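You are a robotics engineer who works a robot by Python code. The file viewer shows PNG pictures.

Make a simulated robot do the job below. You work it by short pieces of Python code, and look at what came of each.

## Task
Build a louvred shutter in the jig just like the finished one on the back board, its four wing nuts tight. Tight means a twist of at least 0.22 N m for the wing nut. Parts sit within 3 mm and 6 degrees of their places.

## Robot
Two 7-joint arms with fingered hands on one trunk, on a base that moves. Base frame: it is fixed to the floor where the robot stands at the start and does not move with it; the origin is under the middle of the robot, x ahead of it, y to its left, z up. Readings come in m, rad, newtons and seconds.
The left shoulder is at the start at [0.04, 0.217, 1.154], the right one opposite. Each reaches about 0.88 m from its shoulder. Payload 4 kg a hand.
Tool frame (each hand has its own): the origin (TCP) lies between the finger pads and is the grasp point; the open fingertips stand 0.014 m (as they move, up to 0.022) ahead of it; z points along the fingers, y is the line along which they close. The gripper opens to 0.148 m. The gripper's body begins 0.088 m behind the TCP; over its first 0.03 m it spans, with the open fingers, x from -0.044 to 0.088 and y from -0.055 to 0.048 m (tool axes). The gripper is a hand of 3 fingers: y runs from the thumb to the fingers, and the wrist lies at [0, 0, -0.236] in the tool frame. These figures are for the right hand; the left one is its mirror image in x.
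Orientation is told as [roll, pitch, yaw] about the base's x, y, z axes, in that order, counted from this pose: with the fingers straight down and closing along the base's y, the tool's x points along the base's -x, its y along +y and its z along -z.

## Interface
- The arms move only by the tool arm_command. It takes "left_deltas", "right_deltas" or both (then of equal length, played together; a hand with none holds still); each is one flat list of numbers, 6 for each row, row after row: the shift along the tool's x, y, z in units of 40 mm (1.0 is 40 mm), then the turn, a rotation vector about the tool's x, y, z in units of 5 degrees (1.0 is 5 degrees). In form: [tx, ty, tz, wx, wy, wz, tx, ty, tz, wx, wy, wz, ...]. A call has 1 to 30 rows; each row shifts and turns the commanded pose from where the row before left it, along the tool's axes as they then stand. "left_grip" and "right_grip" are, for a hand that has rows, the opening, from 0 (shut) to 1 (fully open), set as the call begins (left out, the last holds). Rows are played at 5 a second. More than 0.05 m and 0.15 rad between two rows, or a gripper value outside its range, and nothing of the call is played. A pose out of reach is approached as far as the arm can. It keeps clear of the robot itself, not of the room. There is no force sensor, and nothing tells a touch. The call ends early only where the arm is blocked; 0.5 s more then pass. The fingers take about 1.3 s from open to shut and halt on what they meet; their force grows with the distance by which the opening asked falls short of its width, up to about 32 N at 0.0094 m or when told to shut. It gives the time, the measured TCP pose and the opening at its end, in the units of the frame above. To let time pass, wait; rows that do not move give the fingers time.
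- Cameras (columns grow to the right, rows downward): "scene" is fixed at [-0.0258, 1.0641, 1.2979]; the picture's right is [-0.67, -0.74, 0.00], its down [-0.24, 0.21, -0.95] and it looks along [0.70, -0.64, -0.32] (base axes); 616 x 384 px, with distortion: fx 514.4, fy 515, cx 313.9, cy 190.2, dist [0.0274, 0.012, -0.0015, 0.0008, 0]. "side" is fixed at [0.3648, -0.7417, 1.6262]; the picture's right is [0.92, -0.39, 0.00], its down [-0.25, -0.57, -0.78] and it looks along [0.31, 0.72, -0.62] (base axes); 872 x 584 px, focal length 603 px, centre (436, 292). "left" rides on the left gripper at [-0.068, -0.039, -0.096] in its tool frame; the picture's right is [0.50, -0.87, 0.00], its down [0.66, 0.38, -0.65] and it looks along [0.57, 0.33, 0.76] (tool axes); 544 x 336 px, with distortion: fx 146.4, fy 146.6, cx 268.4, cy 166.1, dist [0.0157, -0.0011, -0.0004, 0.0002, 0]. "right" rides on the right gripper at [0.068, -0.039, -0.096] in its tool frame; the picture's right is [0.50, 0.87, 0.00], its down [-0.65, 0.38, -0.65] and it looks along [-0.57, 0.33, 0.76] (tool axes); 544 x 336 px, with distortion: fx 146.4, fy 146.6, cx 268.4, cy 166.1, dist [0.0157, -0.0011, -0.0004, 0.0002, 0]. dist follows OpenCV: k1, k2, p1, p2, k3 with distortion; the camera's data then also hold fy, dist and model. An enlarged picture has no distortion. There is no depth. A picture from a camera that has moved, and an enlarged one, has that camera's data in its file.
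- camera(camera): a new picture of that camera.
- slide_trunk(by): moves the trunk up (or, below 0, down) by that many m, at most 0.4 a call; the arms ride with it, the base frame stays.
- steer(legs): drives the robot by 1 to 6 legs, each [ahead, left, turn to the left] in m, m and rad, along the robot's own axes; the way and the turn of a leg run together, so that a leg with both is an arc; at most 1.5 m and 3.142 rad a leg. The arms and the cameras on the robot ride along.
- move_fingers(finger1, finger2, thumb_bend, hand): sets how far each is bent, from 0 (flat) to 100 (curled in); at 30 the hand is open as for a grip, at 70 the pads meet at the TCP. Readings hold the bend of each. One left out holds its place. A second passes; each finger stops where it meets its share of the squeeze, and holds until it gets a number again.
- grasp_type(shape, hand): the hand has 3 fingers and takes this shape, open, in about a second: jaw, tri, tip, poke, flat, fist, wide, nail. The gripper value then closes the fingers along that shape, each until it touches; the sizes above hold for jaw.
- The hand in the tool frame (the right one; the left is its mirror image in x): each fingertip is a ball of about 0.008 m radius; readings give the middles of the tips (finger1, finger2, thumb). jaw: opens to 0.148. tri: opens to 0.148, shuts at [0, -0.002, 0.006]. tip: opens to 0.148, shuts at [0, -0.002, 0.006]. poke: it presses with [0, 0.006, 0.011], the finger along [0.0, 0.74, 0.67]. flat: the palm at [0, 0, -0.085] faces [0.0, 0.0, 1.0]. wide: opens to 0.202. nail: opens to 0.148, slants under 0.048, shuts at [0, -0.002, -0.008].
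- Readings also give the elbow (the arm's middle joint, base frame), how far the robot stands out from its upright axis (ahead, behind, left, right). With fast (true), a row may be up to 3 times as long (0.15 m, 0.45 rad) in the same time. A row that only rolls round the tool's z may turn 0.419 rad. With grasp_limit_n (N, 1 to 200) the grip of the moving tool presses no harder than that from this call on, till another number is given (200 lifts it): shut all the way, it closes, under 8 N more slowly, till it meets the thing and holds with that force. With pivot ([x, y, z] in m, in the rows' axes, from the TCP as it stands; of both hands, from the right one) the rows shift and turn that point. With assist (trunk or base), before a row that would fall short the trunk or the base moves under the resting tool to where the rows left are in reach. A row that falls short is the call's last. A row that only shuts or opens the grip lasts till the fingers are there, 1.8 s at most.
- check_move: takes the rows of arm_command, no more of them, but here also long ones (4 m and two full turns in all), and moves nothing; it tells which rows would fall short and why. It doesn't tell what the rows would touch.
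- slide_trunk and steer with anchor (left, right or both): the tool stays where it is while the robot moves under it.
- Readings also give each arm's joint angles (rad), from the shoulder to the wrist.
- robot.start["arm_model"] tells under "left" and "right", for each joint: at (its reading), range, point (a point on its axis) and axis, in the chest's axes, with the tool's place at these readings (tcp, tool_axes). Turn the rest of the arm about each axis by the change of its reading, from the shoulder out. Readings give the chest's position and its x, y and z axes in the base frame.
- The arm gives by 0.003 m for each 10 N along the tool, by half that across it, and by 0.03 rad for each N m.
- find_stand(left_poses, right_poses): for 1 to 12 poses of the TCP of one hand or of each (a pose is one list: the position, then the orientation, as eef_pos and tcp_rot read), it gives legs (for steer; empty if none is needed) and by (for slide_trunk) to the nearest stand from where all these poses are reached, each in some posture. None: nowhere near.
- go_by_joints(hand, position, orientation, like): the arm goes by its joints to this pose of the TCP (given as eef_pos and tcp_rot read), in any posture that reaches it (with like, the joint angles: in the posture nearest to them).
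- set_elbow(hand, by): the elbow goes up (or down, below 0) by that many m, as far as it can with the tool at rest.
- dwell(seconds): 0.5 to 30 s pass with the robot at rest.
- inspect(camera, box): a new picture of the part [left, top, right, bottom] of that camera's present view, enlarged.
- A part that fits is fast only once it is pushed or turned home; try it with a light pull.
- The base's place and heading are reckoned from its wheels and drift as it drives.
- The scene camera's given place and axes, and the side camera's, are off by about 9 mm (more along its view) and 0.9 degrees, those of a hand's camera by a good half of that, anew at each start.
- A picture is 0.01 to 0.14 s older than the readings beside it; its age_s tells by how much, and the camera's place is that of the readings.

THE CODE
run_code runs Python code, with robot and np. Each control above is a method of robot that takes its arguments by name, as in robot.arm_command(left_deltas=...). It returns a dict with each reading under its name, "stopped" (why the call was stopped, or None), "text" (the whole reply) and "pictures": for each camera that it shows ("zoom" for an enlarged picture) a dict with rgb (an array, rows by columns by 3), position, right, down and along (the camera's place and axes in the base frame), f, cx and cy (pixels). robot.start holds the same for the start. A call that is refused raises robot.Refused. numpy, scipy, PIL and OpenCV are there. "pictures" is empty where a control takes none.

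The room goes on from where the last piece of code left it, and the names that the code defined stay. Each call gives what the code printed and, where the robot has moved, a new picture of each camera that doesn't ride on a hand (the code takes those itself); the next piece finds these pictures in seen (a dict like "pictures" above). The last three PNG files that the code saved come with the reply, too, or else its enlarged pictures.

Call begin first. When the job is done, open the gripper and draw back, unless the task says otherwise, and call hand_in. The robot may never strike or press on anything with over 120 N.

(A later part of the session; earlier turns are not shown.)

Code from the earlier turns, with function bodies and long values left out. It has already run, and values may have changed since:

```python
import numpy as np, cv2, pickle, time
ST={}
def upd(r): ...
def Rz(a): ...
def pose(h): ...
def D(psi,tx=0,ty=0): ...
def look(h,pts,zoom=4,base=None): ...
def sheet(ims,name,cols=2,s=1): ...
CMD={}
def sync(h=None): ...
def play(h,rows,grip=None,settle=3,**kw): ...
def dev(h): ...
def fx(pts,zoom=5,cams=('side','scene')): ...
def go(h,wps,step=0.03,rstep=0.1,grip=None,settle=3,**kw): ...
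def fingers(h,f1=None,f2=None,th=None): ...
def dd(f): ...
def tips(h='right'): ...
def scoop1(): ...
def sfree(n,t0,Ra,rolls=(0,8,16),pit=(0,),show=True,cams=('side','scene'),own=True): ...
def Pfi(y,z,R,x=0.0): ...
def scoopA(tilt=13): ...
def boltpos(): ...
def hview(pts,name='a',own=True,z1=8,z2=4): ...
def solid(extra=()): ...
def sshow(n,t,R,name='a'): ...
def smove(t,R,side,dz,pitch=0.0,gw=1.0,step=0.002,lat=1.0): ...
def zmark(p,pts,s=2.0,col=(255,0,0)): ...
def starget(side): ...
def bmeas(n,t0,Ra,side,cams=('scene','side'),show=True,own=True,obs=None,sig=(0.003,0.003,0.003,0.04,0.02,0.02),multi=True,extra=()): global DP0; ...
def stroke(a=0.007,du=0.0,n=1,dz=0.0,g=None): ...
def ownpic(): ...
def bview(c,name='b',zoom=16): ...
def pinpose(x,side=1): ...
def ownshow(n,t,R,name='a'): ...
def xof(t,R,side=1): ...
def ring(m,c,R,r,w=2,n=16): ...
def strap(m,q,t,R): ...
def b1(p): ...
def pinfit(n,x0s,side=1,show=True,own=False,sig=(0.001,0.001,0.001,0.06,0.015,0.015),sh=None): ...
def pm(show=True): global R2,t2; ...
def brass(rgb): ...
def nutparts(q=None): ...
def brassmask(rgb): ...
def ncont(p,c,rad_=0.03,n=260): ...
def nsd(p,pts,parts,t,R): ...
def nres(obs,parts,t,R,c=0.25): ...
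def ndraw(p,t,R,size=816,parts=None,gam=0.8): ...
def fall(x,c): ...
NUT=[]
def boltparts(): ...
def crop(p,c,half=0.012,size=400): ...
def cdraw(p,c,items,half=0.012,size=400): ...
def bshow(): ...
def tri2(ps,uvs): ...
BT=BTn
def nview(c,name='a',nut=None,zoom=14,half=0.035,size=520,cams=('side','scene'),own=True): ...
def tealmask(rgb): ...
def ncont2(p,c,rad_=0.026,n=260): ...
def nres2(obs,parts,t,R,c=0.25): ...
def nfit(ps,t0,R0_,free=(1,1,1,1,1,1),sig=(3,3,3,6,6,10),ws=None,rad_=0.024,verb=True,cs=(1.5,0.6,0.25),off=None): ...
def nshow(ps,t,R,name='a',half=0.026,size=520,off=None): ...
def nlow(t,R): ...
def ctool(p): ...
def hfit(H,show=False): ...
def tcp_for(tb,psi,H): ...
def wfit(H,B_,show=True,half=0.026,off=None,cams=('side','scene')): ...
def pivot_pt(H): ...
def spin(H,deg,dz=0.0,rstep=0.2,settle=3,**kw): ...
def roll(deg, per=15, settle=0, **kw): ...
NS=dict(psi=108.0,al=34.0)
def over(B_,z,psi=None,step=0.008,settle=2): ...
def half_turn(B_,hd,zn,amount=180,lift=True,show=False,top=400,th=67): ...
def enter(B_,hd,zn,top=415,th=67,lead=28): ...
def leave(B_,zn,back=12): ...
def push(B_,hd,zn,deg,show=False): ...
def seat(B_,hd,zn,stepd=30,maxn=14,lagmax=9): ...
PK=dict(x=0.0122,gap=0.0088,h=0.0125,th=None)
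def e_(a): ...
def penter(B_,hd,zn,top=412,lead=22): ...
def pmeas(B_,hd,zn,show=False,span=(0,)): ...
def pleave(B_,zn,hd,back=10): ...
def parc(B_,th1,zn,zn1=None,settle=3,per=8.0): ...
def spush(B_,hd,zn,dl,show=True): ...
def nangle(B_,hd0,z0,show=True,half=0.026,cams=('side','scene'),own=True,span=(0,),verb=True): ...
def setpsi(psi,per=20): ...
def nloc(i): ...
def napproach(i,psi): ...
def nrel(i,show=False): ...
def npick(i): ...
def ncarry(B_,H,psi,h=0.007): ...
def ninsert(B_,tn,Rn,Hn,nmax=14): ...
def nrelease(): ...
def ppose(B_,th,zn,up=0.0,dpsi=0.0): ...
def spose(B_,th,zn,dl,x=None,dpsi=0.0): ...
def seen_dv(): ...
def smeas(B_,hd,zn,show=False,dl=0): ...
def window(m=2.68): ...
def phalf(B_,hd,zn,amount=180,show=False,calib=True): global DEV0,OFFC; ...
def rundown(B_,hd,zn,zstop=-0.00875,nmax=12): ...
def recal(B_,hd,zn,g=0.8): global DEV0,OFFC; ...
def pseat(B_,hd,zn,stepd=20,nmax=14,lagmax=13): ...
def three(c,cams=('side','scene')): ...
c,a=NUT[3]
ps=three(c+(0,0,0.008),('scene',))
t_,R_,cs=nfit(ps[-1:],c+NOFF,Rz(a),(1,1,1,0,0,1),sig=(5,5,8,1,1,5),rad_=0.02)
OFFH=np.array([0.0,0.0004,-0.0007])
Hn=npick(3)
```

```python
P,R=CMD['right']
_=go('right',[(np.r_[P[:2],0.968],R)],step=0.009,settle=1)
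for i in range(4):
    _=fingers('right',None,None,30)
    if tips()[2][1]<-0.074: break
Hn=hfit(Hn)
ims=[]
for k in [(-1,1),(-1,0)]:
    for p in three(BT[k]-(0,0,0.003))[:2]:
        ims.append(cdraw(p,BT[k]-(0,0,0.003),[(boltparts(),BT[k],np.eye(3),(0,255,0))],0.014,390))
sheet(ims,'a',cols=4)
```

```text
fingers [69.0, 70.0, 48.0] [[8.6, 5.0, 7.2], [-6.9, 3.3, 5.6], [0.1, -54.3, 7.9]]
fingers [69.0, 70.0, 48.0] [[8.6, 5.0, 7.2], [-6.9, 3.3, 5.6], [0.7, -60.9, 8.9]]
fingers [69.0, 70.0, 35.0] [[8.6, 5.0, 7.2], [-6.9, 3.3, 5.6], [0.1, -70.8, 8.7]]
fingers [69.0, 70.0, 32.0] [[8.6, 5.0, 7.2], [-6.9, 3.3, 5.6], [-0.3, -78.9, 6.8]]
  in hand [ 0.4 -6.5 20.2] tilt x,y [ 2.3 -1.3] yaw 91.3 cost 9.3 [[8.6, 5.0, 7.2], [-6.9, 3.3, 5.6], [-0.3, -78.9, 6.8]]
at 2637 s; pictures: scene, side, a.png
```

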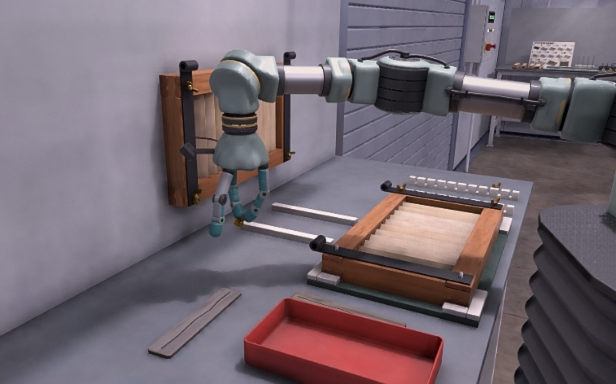

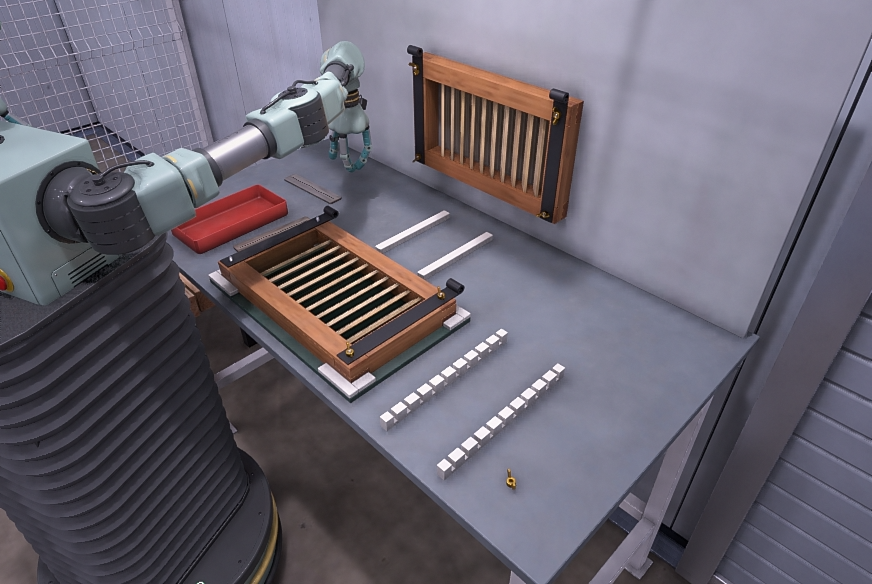

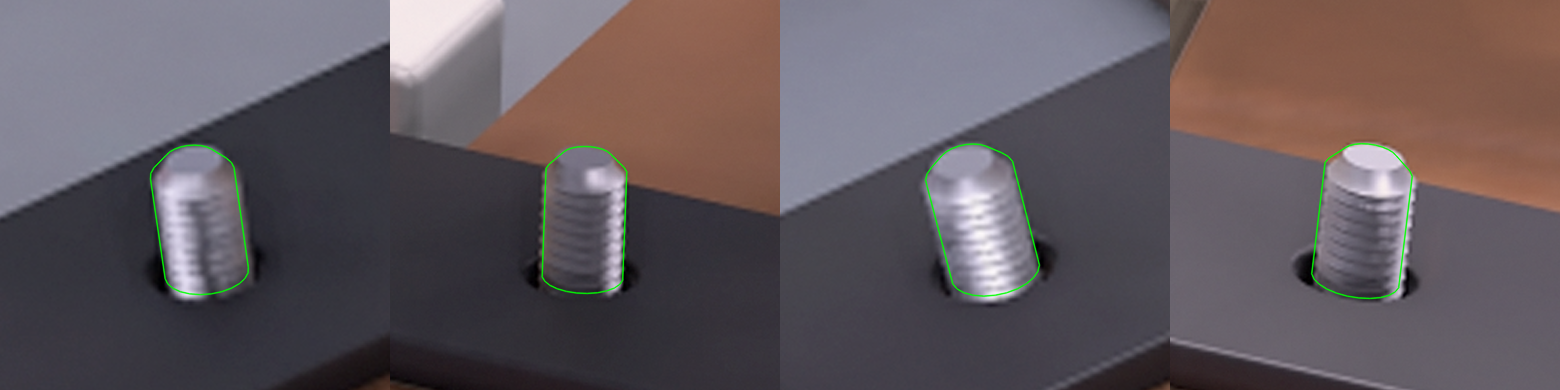

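```python
B_=BT[(-1,1)].copy()
P,R=CMD['right']
Pt,Rt=tcp_for(B_+(0,0,0.007)+OFFH,NS['psi'],Hn)
_=go('right',[(np.r_[Pt[:2],0.97],R)],step=0.012,settle=2)
print(ST['right_joint angles'],ST['right_elbow'],window(),NS)
Hn=hfit(Hn)
```

```text
[1.632, 0.836, -1.52, 1.806, -2.194, 2.035, -0.892] [0.5914, 0.1605, 1.1873] (np.float64(154.93947557926995), np.float64(462.04485376939124)) {'psi': 359.6, 'al': 28.0}
  in hand [ 0.5 -6.3 20.3] tilt x,y [ 2.1 -2.2] yaw 91.6 cost 10.6 [[8.6, 5.0, 7.2], [-6.9, 3.3, 5.6], [-0.6, -80.6, 7.5]]
at 2641 s; pictures: scene, side, 6655_zoom.png
```

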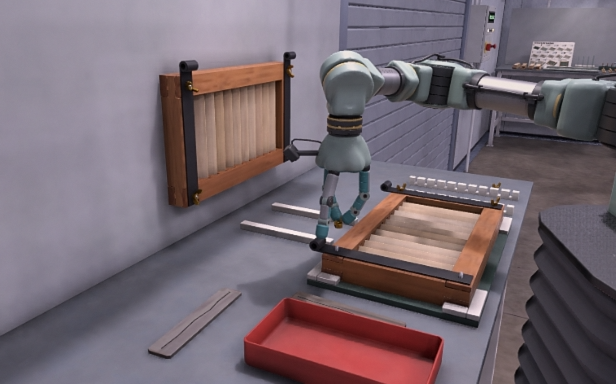

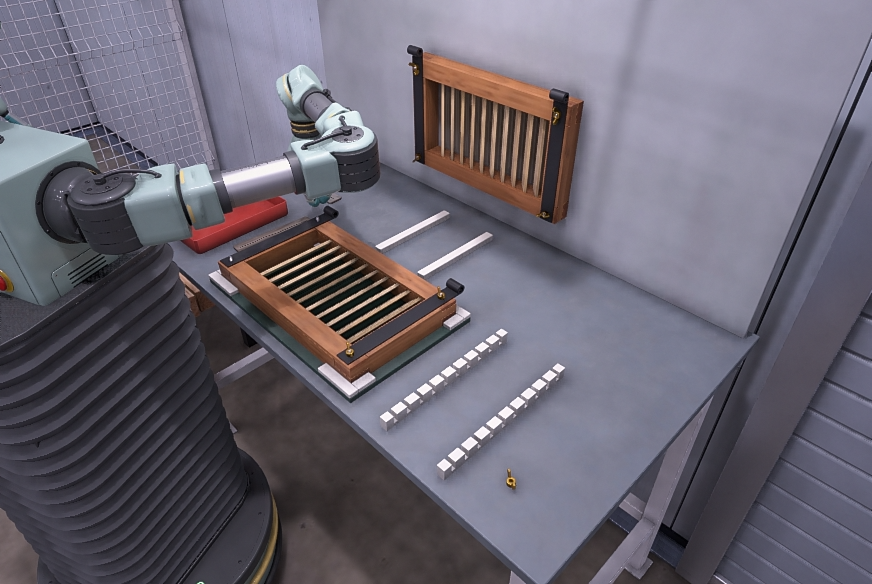

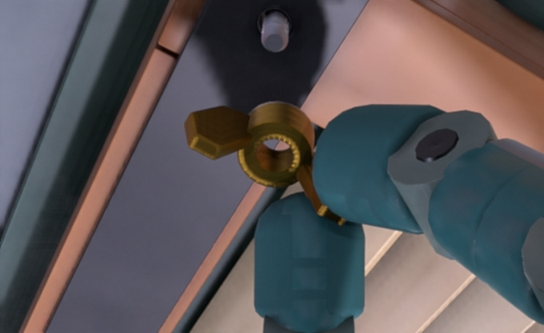

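```python
r=robot.set_elbow(hand='right',by=0.12); upd(r)
print(ST['right_joint angles'],ST['right_elbow'],window(),r['stopped'],dev('right'))
Hn=hfit(Hn)
```

```text
[2.124, 0.712, -2.281, 1.806, -1.623, 1.4, -0.705] [0.5634, 0.1746, 1.3106] (np.float64(165.65378634821636), np.float64(472.7591645383376)) None (array([ 2.4, -3. ,  3.7]), array([ 1. , -6. , -2.7]))
  in hand [ 0.5 -6.2 20.4] tilt x,y [ 2.  -2.9] yaw 91.3 cost 10.9 [[8.6, 5.0, 7.2], [-6.9, 3.3, 5.6], [-0.6, -80.6, 7.5]]
at 2643 s; pictures: scene, side, 6659_zoom.png
```

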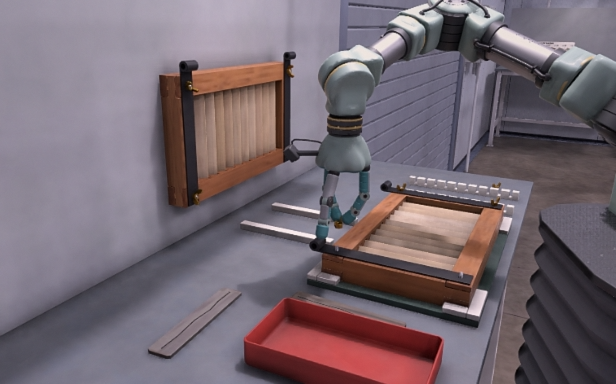

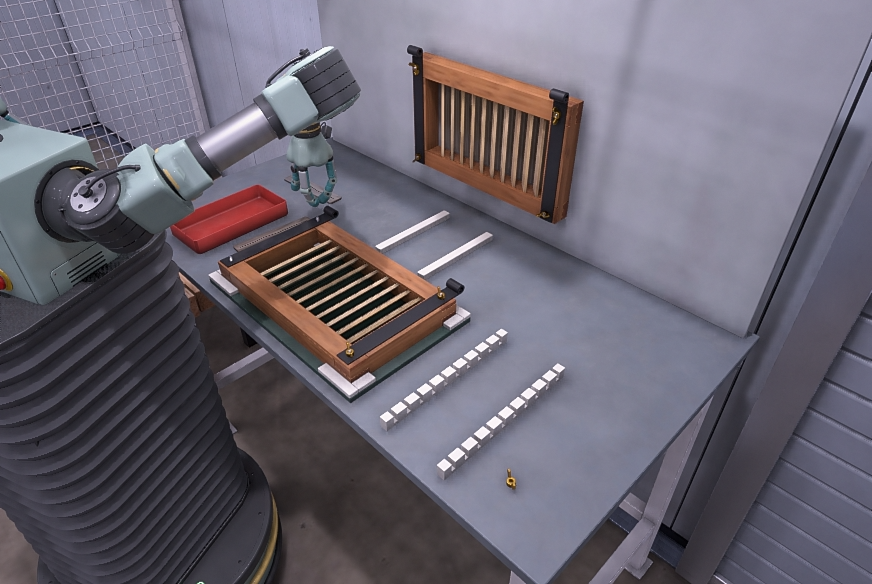

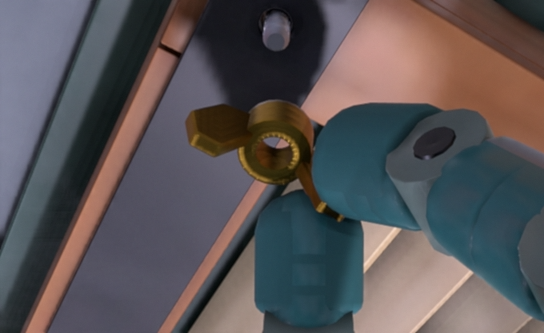

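```python
Hn=ncarry(B_,Hn,455)
tn,Rn,Hn=wfit(Hn,B_)
```

```text
in hand [ 0.4 -6.2 20.5] tilt x,y [ 2.1 -2.7] yaw 91.3 cost 10.3 [[8.6, 5.0, 7.2], [-6.9, 3.3, 5.6], [-0.6, -80.6, 7.5]]
[2.025, 0.719, -2.21, 1.782, -1.703, 1.415, -2.347] [5.411, -0.524]
  in hand [ 0.6 -6.4 20.2] tilt x,y [ 1.6 -3. ] yaw 91.0 cost 8.0 [[8.6, 5.0, 7.2], [-6.9, 3.3, 5.6], [-0.6, -80.6, 7.5]]
  nut-bolt [ 3.9  -2.06  9.58] tilt [-1.1 -3.4] hd 94.1 in hand [ 0.5 -6.3 20.6] off [-0.2 -0.5 -0.3] cost 60.3 dev [ 4.2 -2.2  3.8]
at 2649 s; pictures: scene, side, a.png
```

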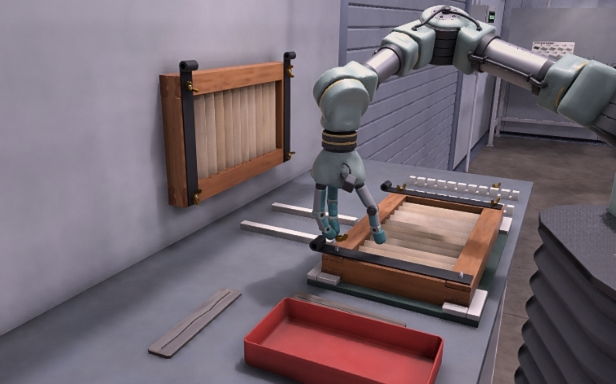

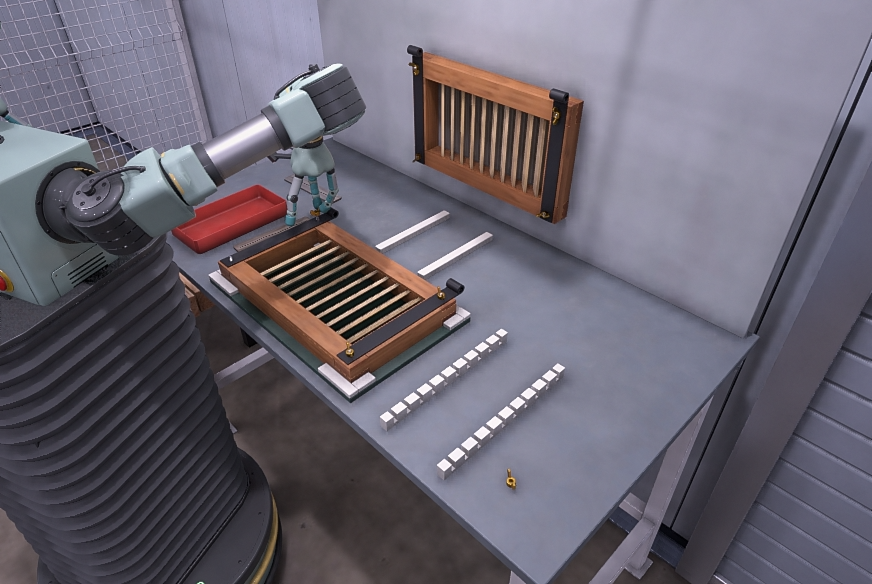

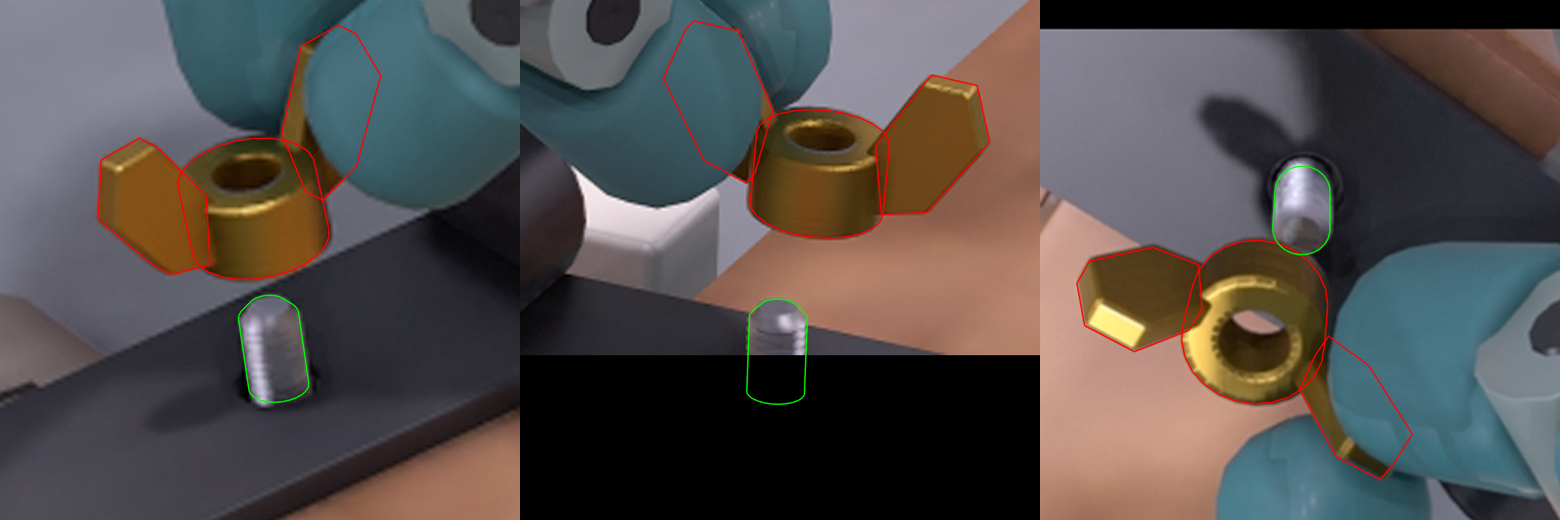

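```python
OFFH=np.array([-0.0002,-0.0005,-0.0003])
spin(Hn,10); NS['psi']+=10
tn,Rn,Hn=wfit(Hn,B_,show=False)
tn,Rn,Hn=ninsert(B_,tn,Rn,Hn)
print(ST['right_joint angles'])
```

```text
nut-bolt [ 3.42 -1.    9.28] tilt [-0.7 -3.7] hd 104.4 in hand [ 0.5 -6.3 20.4] off [-0.7 -0.   0.2] cost 44.6 dev [ 3.3 -0.3  2.7]
  nut-bolt [ 3.11 -1.6   9.71] tilt [ 0.1 -0.2] hd 104.4 in hand [ 0.6 -6.3 20.2] off [-1.5  1.2 -0.7] cost 42.0 dev [ 3.3 -1.8  3.6]
  nut-bolt [ 2.06 -0.81  1.76] tilt [-0.  -0.2] hd 104.5 in hand [ 0.6 -6.3 20.2] off [-0.9 -0.8 -0.5] cost 46.6 dev [ 2.7 -1.   4.1]
  nut-bolt [ 0.45 -0.12  0.4 ] tilt [-0.  -0.2] hd 104.4 in hand [ 0.7 -6.3 20. ] off [ 0.  -0.8 -0.7] cost 43.3 dev [ 3.1 -2.   3.5]
  nut-bolt [ 0.59 -0.1   0.42] tilt [-0.2 -0.2] hd 104.5 in hand [ 0.7 -6.4 20. ] off [-0.1 -0.8 -0.7] cost 43.6 dev [ 3.4 -2.   4.5]
  nut-bolt [-0.14 -0.22 -0.76] tilt [-0.  -0.2] hd 104.4 in hand [ 0.5 -6.3 20.4] off [-0.   0.   0.4] cost 46.7 dev [ 3.  -2.4  4.8]
  nut-bolt [ 0.14  0.17 -2.02] tilt [-0.2 -0.2] hd 104.5 in hand [ 0.8 -6.4 19.9] off [-0.2 -0.6 -0.3] cost 40.9 dev [ 4.7 -2.   4.6]
  nut-bolt [-0.14  0.07 -3.19] tilt [-0.7 -0.2] hd 104.9 in hand [ 0.8 -6.5 19.5] off [-1.1  0.1 -1.2] cost 42.6 dev [ 3.7 -0.3  4.5]
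  nut-bolt [ 0.12  0.12 -4.19] tilt [-0.7  0.2] hd 105.1 in hand [ 0.4 -6.5 20. ] off [-0.7 -0.2 -0.4] cost 42.0 dev [ 3.5 -1.7  3.9]
  nut-bolt [ 0.2   0.13 -4.21] tilt [-0.8  0.3] hd 105.1 in hand [ 0.5 -6.3 19.4] off [-0.8 -0.2 -0.1] cost 52.4 dev [ 3.5 -1.9  4.6]
[1.97, 0.702, -2.197, 1.7, -1.641, 1.419, -2.604]
at 2660 s; pictures: scene, side, a.png
```

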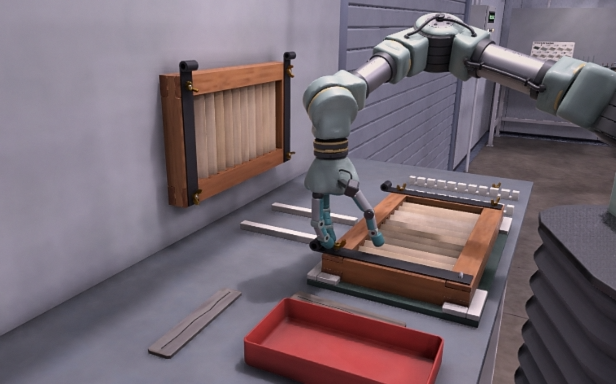

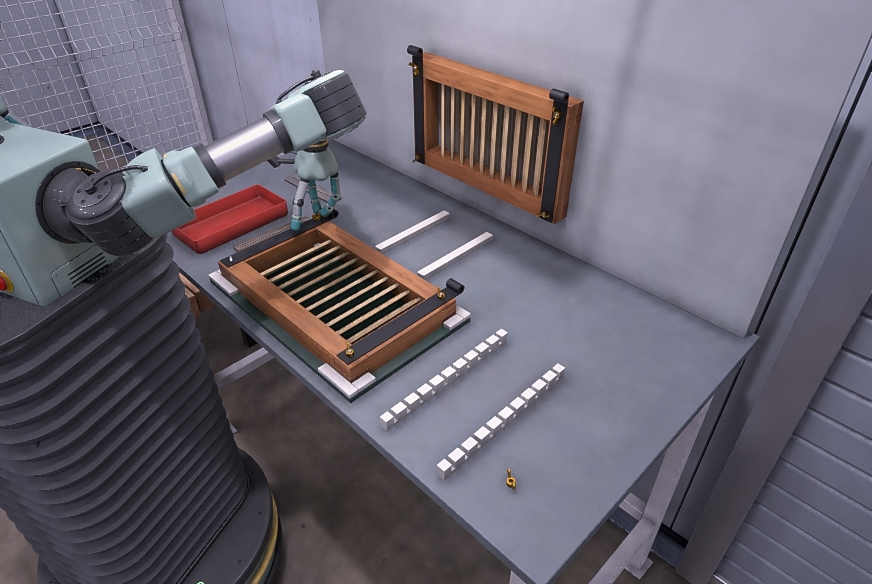

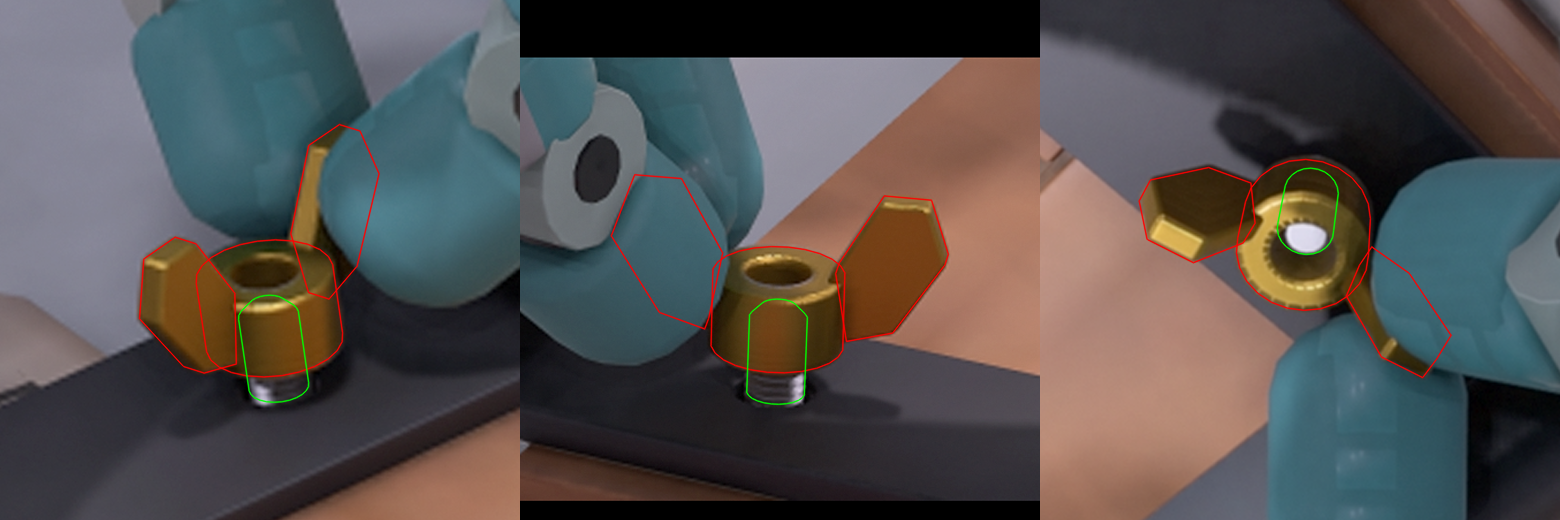

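```python
def nstart(Hn,deg=285):
    P,R=CMD['right']
    pp=(tips()[0]+tips()[1])/2
    hp=Hn[0]+Hn[1]@np.array([0,0,0.013])
    c=P+R@pp; R2=D(NS['psi'])
    print('untilt',np.degrees(np.arccos(np.clip(R[:,2]@R2[:,2],-1,1))),pp,hp)
    go('right',[(c-R2@pp,R2)],step=0.002,rstep=0.04,settle=2)
    spin((hp,Hn[1]),-deg,dz=-0.0005,rstep=0.135); NS['psi']-=deg
    print(ST['right_joint angles'],tips())
    return hp
HD0=105.1
hp=nstart(Hn)
hd,zn,tn=nangle(B_,HD0-285+360,-0.0049)
```

```text
untilt 3.782502543250355 [0.0009 0.0042 0.0064] [ 0.001  -0.0069  0.0065]
[1.787, 0.771, -1.88, 1.787, -1.962, 1.662, 2.433] [[ 0.0101  0.005   0.007 ]
 [-0.0063  0.0051  0.0057]
 [-0.0006 -0.0806  0.0075]]
  nut-bolt [ 0.15  0.31 -4.95] hd 189.7 off [-0.2 -1.1  0.3] cost 57.6 dev [ 2.9 -2.1  5.5] [ 8.  -6.  -2.3]
at 2670 s; pictures: scene, side, a.png
```

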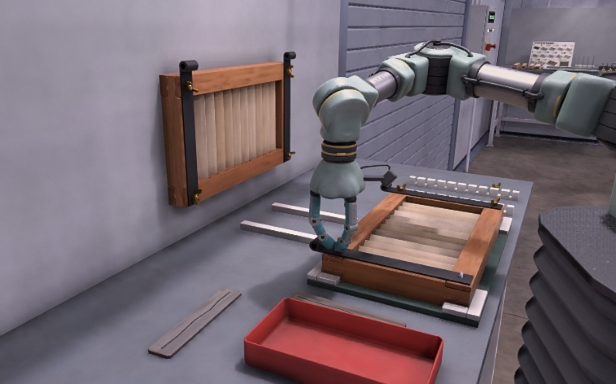

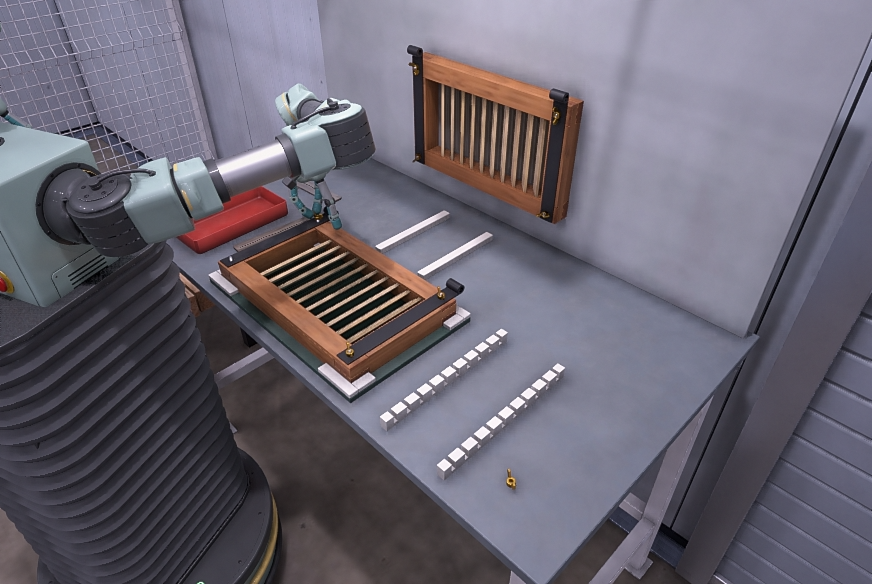

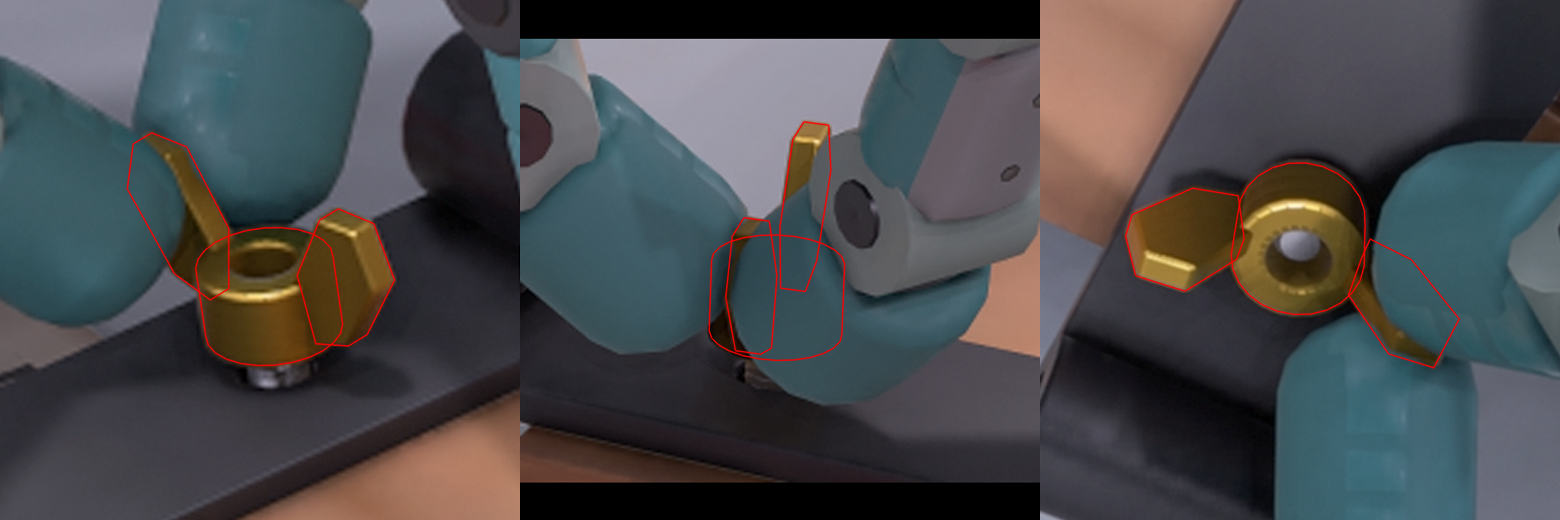

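```python
nrelease()
print(ST['right_elbow'],ST['right_joint angles'])
hd,zn,tn=nangle(B_,hd,zn)
print(window(),NS,dev('right'))
```

```text
fingers [65.0, 67.0, 30.0] [[13.9, 7.6, 6.9], [-11.6, 7.7, 5.9], [-0.2, -88.2, 3.9]]
[0.5786, 0.175, 1.255] [1.906, 0.766, -1.859, 1.766, -1.909, 1.778, 2.351]
  nut-bolt [ 0.05  0.22 -4.93] hd 189.8 off [ 0.7 -0.2  0.2] cost 46.9 dev [ 3.5 -2.4  5.2] [ 9.  -5.  -1.3]
(np.float64(161.1496885401959), np.float64(468.2550667303172)) {'psi': 180.0, 'al': 28.0} (array([ 3.5, -2.4,  5.2]), array([ 9. , -5. , -1.3]))
at 2675 s; pictures: scene, side, a.png
```

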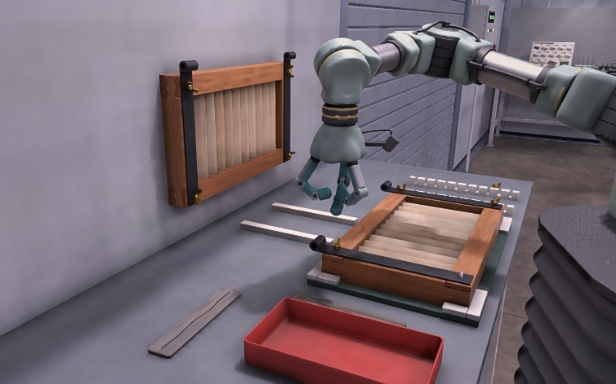

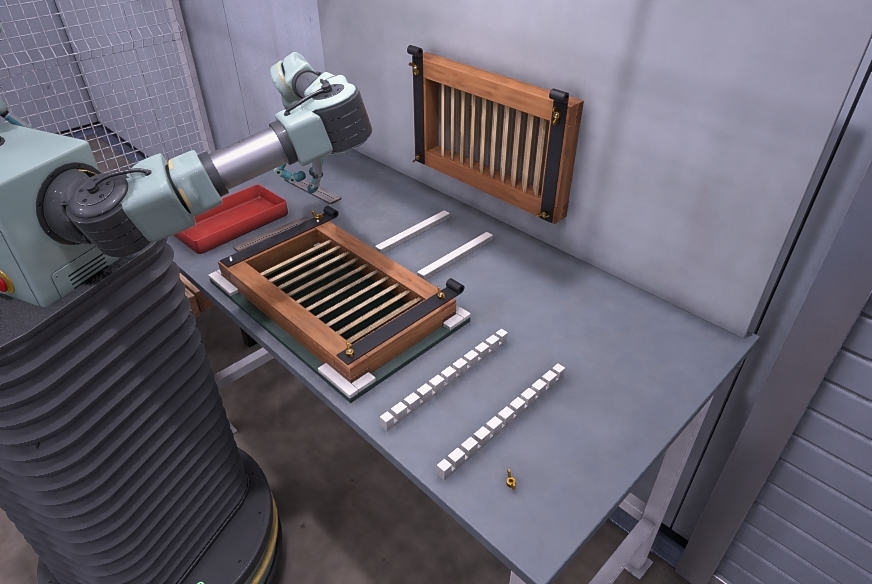

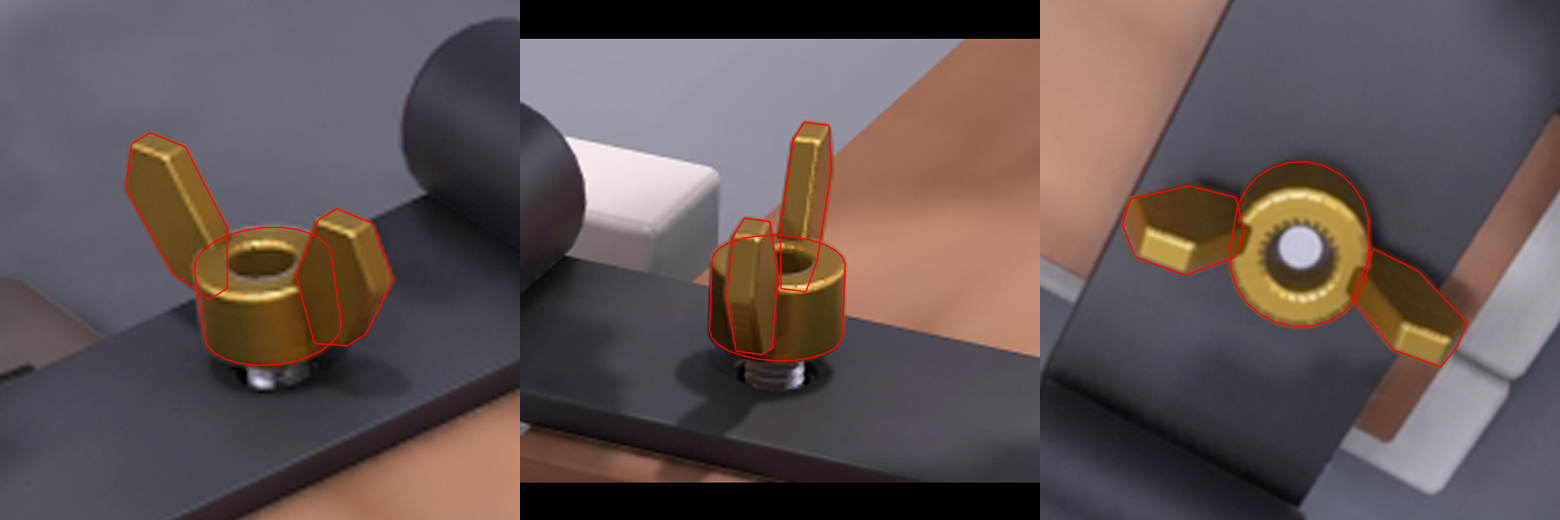

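```python
r=robot.set_elbow(hand='right',by=0.06); upd(r)
OFFH=np.array([0.0,-0.0005,0.0])
d0=dev('right')[0]; print(d0)
DEV0=np.array([3.3,-2.2,4.6]); OFFC=OFFH-DEV0/1000
PK['x']=0.012; PK['h']=0.013
CUM=275.0
h0=hd
hd,zn,lag=phalf(B_,hd,zn,180,show=True)
print(ST['right_elbow'])
```

```text
[ 2.  -1.6  5.4]
  asked 115 turned 104 lag 11 hd 266.1 nut [ 0.07  0.23 -5.25] dv push [ 2.6 -0.2 -0.7] free [ 1.7  0.9 -0.8] dev [ 4.5 -2.1  5.8] tip [0.5 0.3 6.6] psi 186 [1.955, 0.791, -2.056, 1.854, -1.831, 1.559, 2.356]
[0.5791, 0.1663, 1.2591]
at 2687 s; pictures: scene, side, a.png
```

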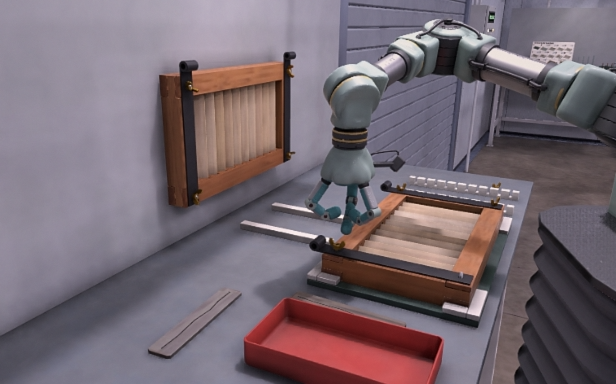

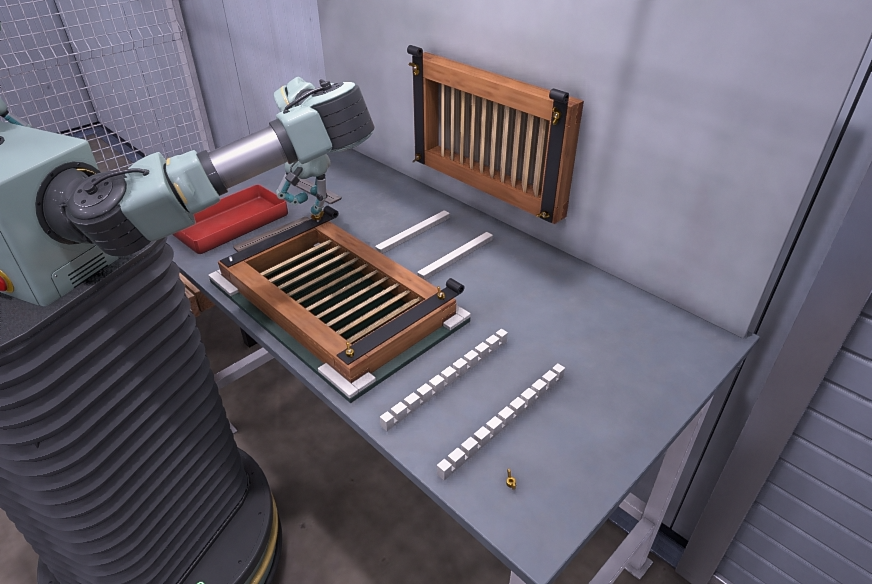

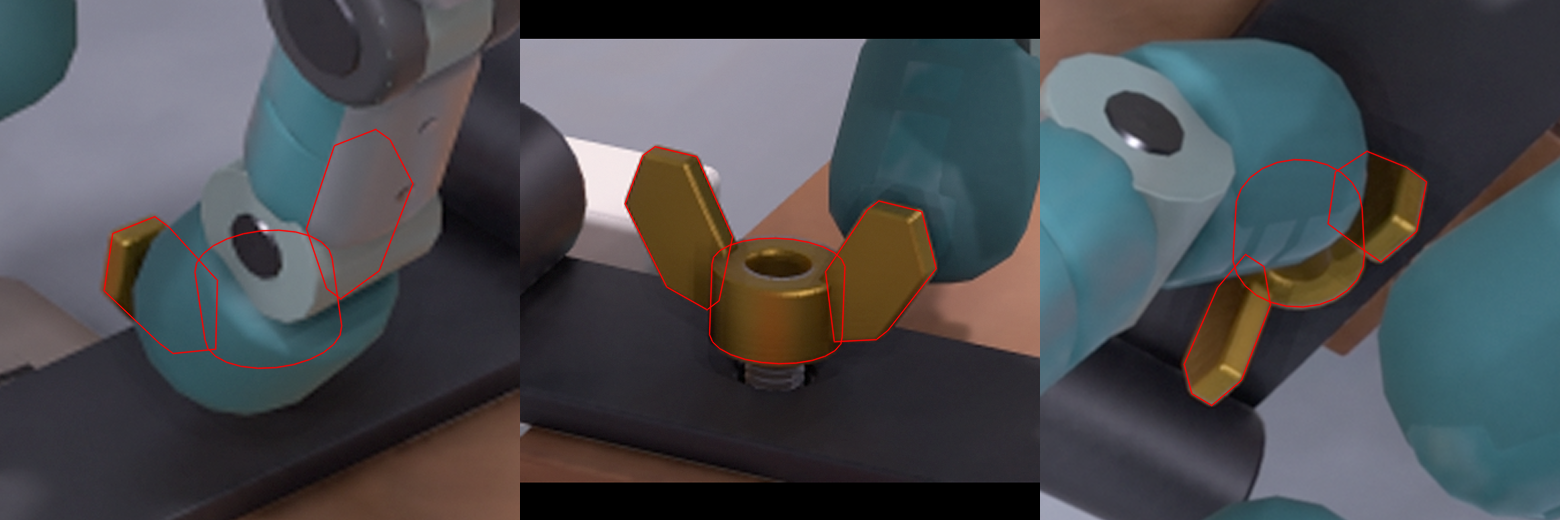

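```python
CUM=379.0
def rundown2(B_,hd,zn,nmax=4,zstop=-0.00875):
    global CUM
    for i in range(nmax):
        left=(zn-zstop)*1000*360
        if left<25: break
        h0=hd
        hd,zn,lag=phalf(B_,hd,zn,amount=min(180,left),show=True)
        d=(h0-hd)%180
        ask=min(180,left)
        if d<ask-100: d+=180
        CUM+=d
        print('    CUM',round(CUM),'elbow',ST['right_elbow'][2])
        if abs(lag)>18: print('large lag'); break
    return hd,zn
hd,zn=rundown2(B_,hd,zn,3)
```

```text
asked 180 turned 168 lag 12 hd 277.7 nut [-0.12 -0.12 -5.69] dv push [ 2.9  0.4 -0.2] free [1.  0.7 0.6] dev [ 4.4 -1.9  5.7] tip [0.3 0.3 4.9] psi 198 [1.93, 0.801, -2.023, 1.845, -1.855, 1.59, 2.129]
    CUM 547 elbow 1.2533
  asked 180 turned 169 lag 11 hd 288.3 nut [-0.08 -0.31 -6.22] dv push [2.6 0.2 0.6] free [ 1.2 -0.5  1.4] dev [ 4.8 -2.5  6.2] tip [0.3 0.3 4.9] psi 208 [1.929, 0.806, -2.025, 1.84, -1.85, 1.583, 1.944]
    CUM 717 elbow 1.2538
  asked 180 turned 170 lag 10 hd 298.6 nut [ 0.04 -0.65 -6.65] dv push [2.1 0.7 0.4] free [0.5 0.1 1.5] dev [ 3.1 -3.1  7.4] tip [-0.4  0.6  6. ] psi 219 [1.946, 0.799, -2.046, 1.831, -1.834, 1.571, 1.761]
    CUM 887 elbow 1.2581
at 2729 s; pictures: scene, side, a.png
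```

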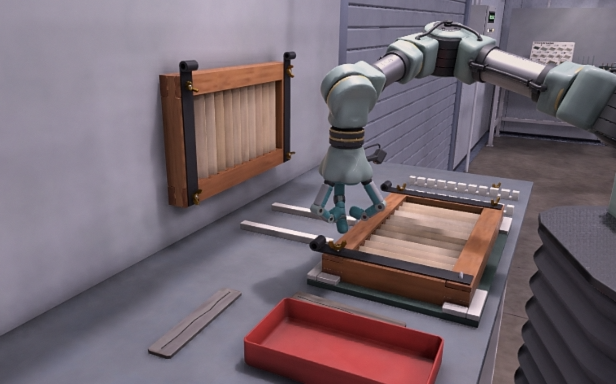

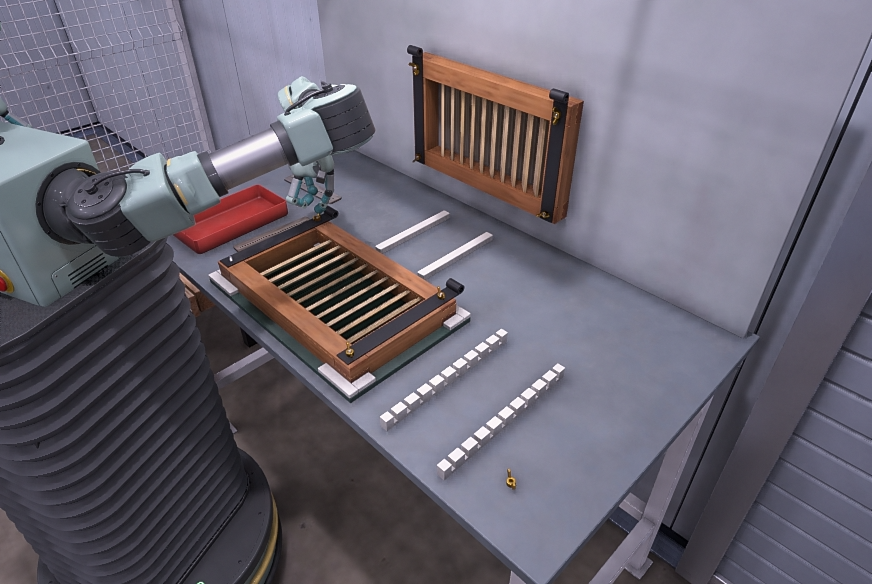

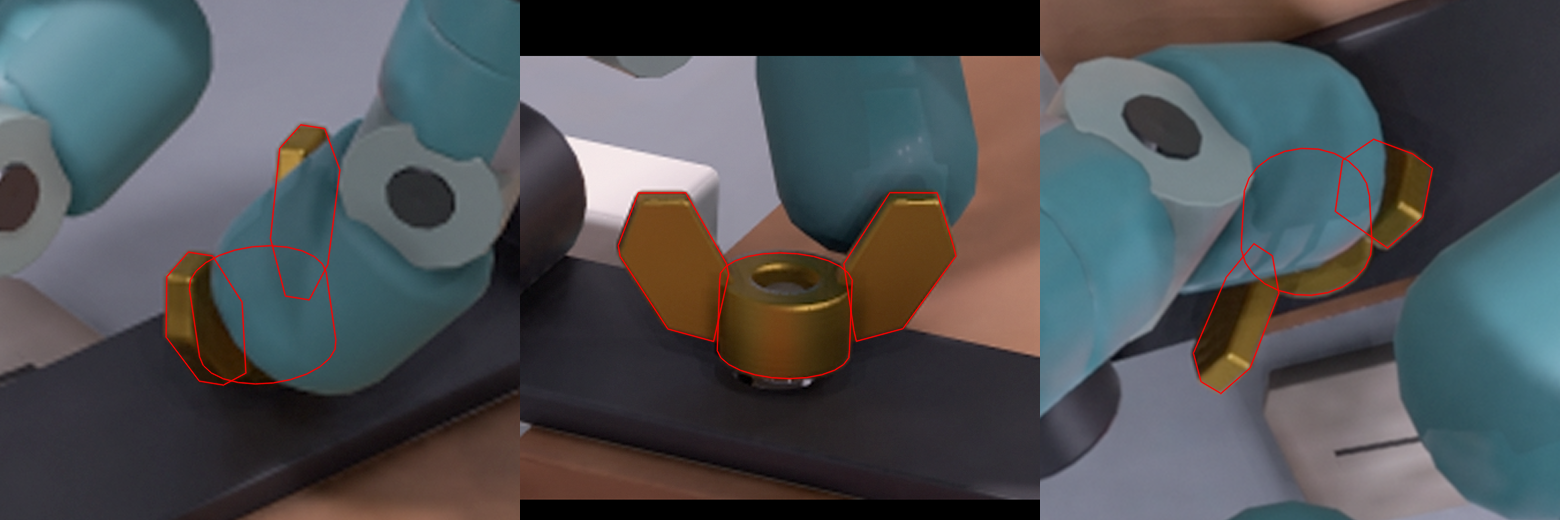

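```python
hd,zn=rundown2(B_,hd,zn,3)
print(B_, BT[(-1,1)])
```

```text
asked 180 turned 172 lag 8 hd 306.1 nut [ 0.06 -0.25 -7.09] dv push [0.9 1.4 0.6] free [0.4 1.6 1.7] dev [ 5.9 -2.2  8.1] tip [0.7 0.3 6.5] psi 226 [1.943, 0.798, -2.053, 1.826, -1.834, 1.562, 1.623]
    CUM 1059 elbow 1.259
  asked 180 turned 172 lag 8 hd 313.7 nut [ 0.08 -0.09 -7.57] dv push [1.9 1.4 1.7] free [0.1 0.2 1.4] dev [ 5.6 -2.1 10. ] tip [-0.5 -0.3  5.9] psi 234 [1.951, 0.794, -2.059, 1.817, -1.824, 1.559, 1.484]
    CUM 1231 elbow 1.2579
  asked 180 turned 172 lag 9 hd 321.6 nut [ 0.2   0.   -8.06] dv push [1.  1.6 1. ] free [0.5 1.4 2.7] dev [ 4.9 -0.2 11.5] tip [-0.1  0.1  5.6] psi 243 [1.936, 0.798, -2.046, 1.812, -1.84, 1.569, 1.332]
    CUM 1403 elbow 1.2539
[-0.1984  0.7097  0.9181] [-0.1985  0.7106  0.9181]
at 2771 s; pictures: scene, side, a.png
```

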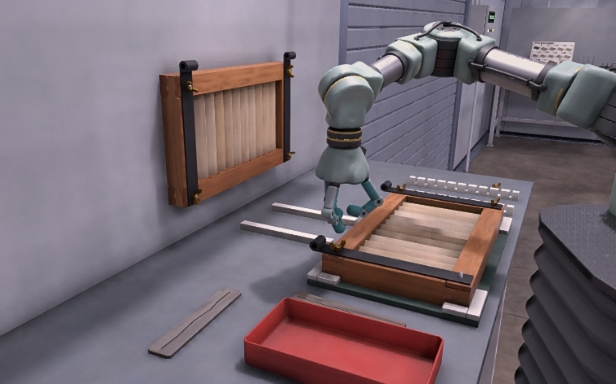

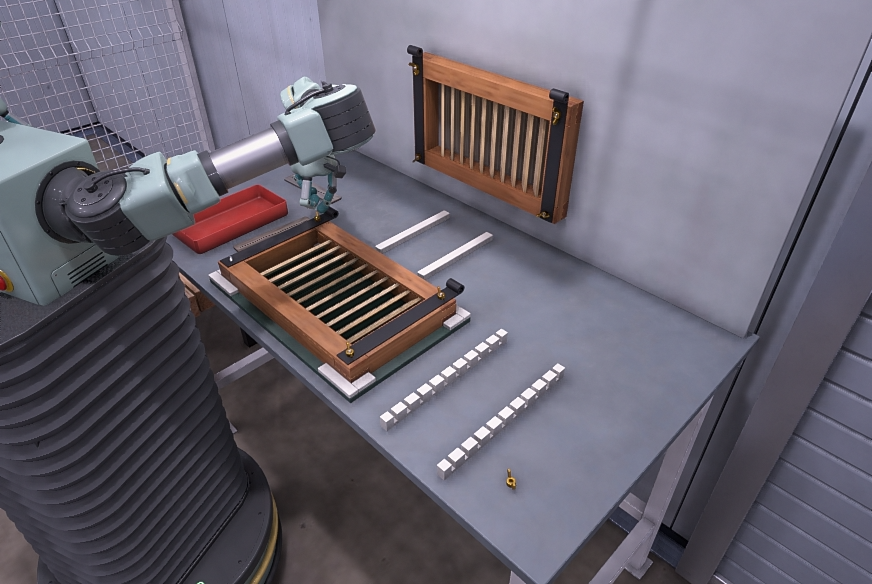

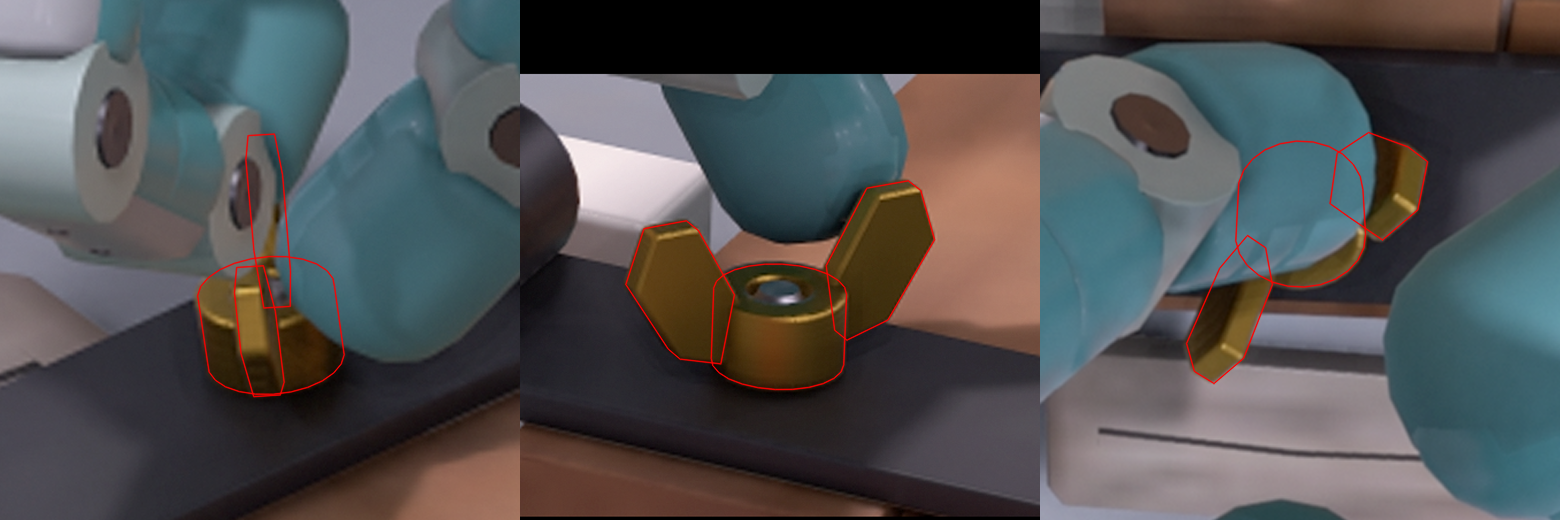

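```python
print(dev('right'),OFFC,DEV0,tips(),CMD['right'][0],pose('right')[0])
dd(sync); dd(dev); dd(play)
ps=three(B_+(0,0.01,0.02))
sheet([cdraw(p,B_+(0,0.01,0.02),[],0.05,520) for p in fx([B_+(0,0.01,0.02)],7) for p in p],'a',cols=3)
```

```text
(array([ 5.8, -2.5,  8.9]), array([ 4.8, -5.9, -6.1])) [-0.0054 -0.     -0.008 ] [ 4.9835 -1.4581  9.5415] [[ 0.0165  0.0098 -0.0319]
 [-0.015   0.0099 -0.0326]
 [-0.0001  0.0007  0.0057]] [-0.189   0.7125  0.9426] [-0.1832  0.71    0.9515]
sync h h 'left' 'right' =>k; pose k () CMD k =>;
dev pose h () =>P, R; np round|self P CMD h 0 - 1000 * 1 () np round|self Rot from_matrix|self R CMD h 1 T @ () as_rotvec|self () 1000 * 1 ()
play None =>r; list rows () 0 6 * settle * + =>rows; range 0 len rows () 30 () =>i; h '_deltas' + rows, i i 30 + row x =>row, row; =>x; float x () =>x; =>row; =>a; grip i 0 bool(==) float grip () a, h '_grip' + =>; upd robot arm_command () a kw () () =>r; integ CMD h rows, i i 30 + () () CMD h =>; r 'stopped' print 'STOPPED' r 'stopped' () sync h () r 'short' r 'text' print r 'text' split|self '\n' () l =>l; 'short' l l =>l; () sync h () 'short' r 'stopped' =>; r r =>x; =>row; =>l;
at 2771 s; pictures: a.png
```

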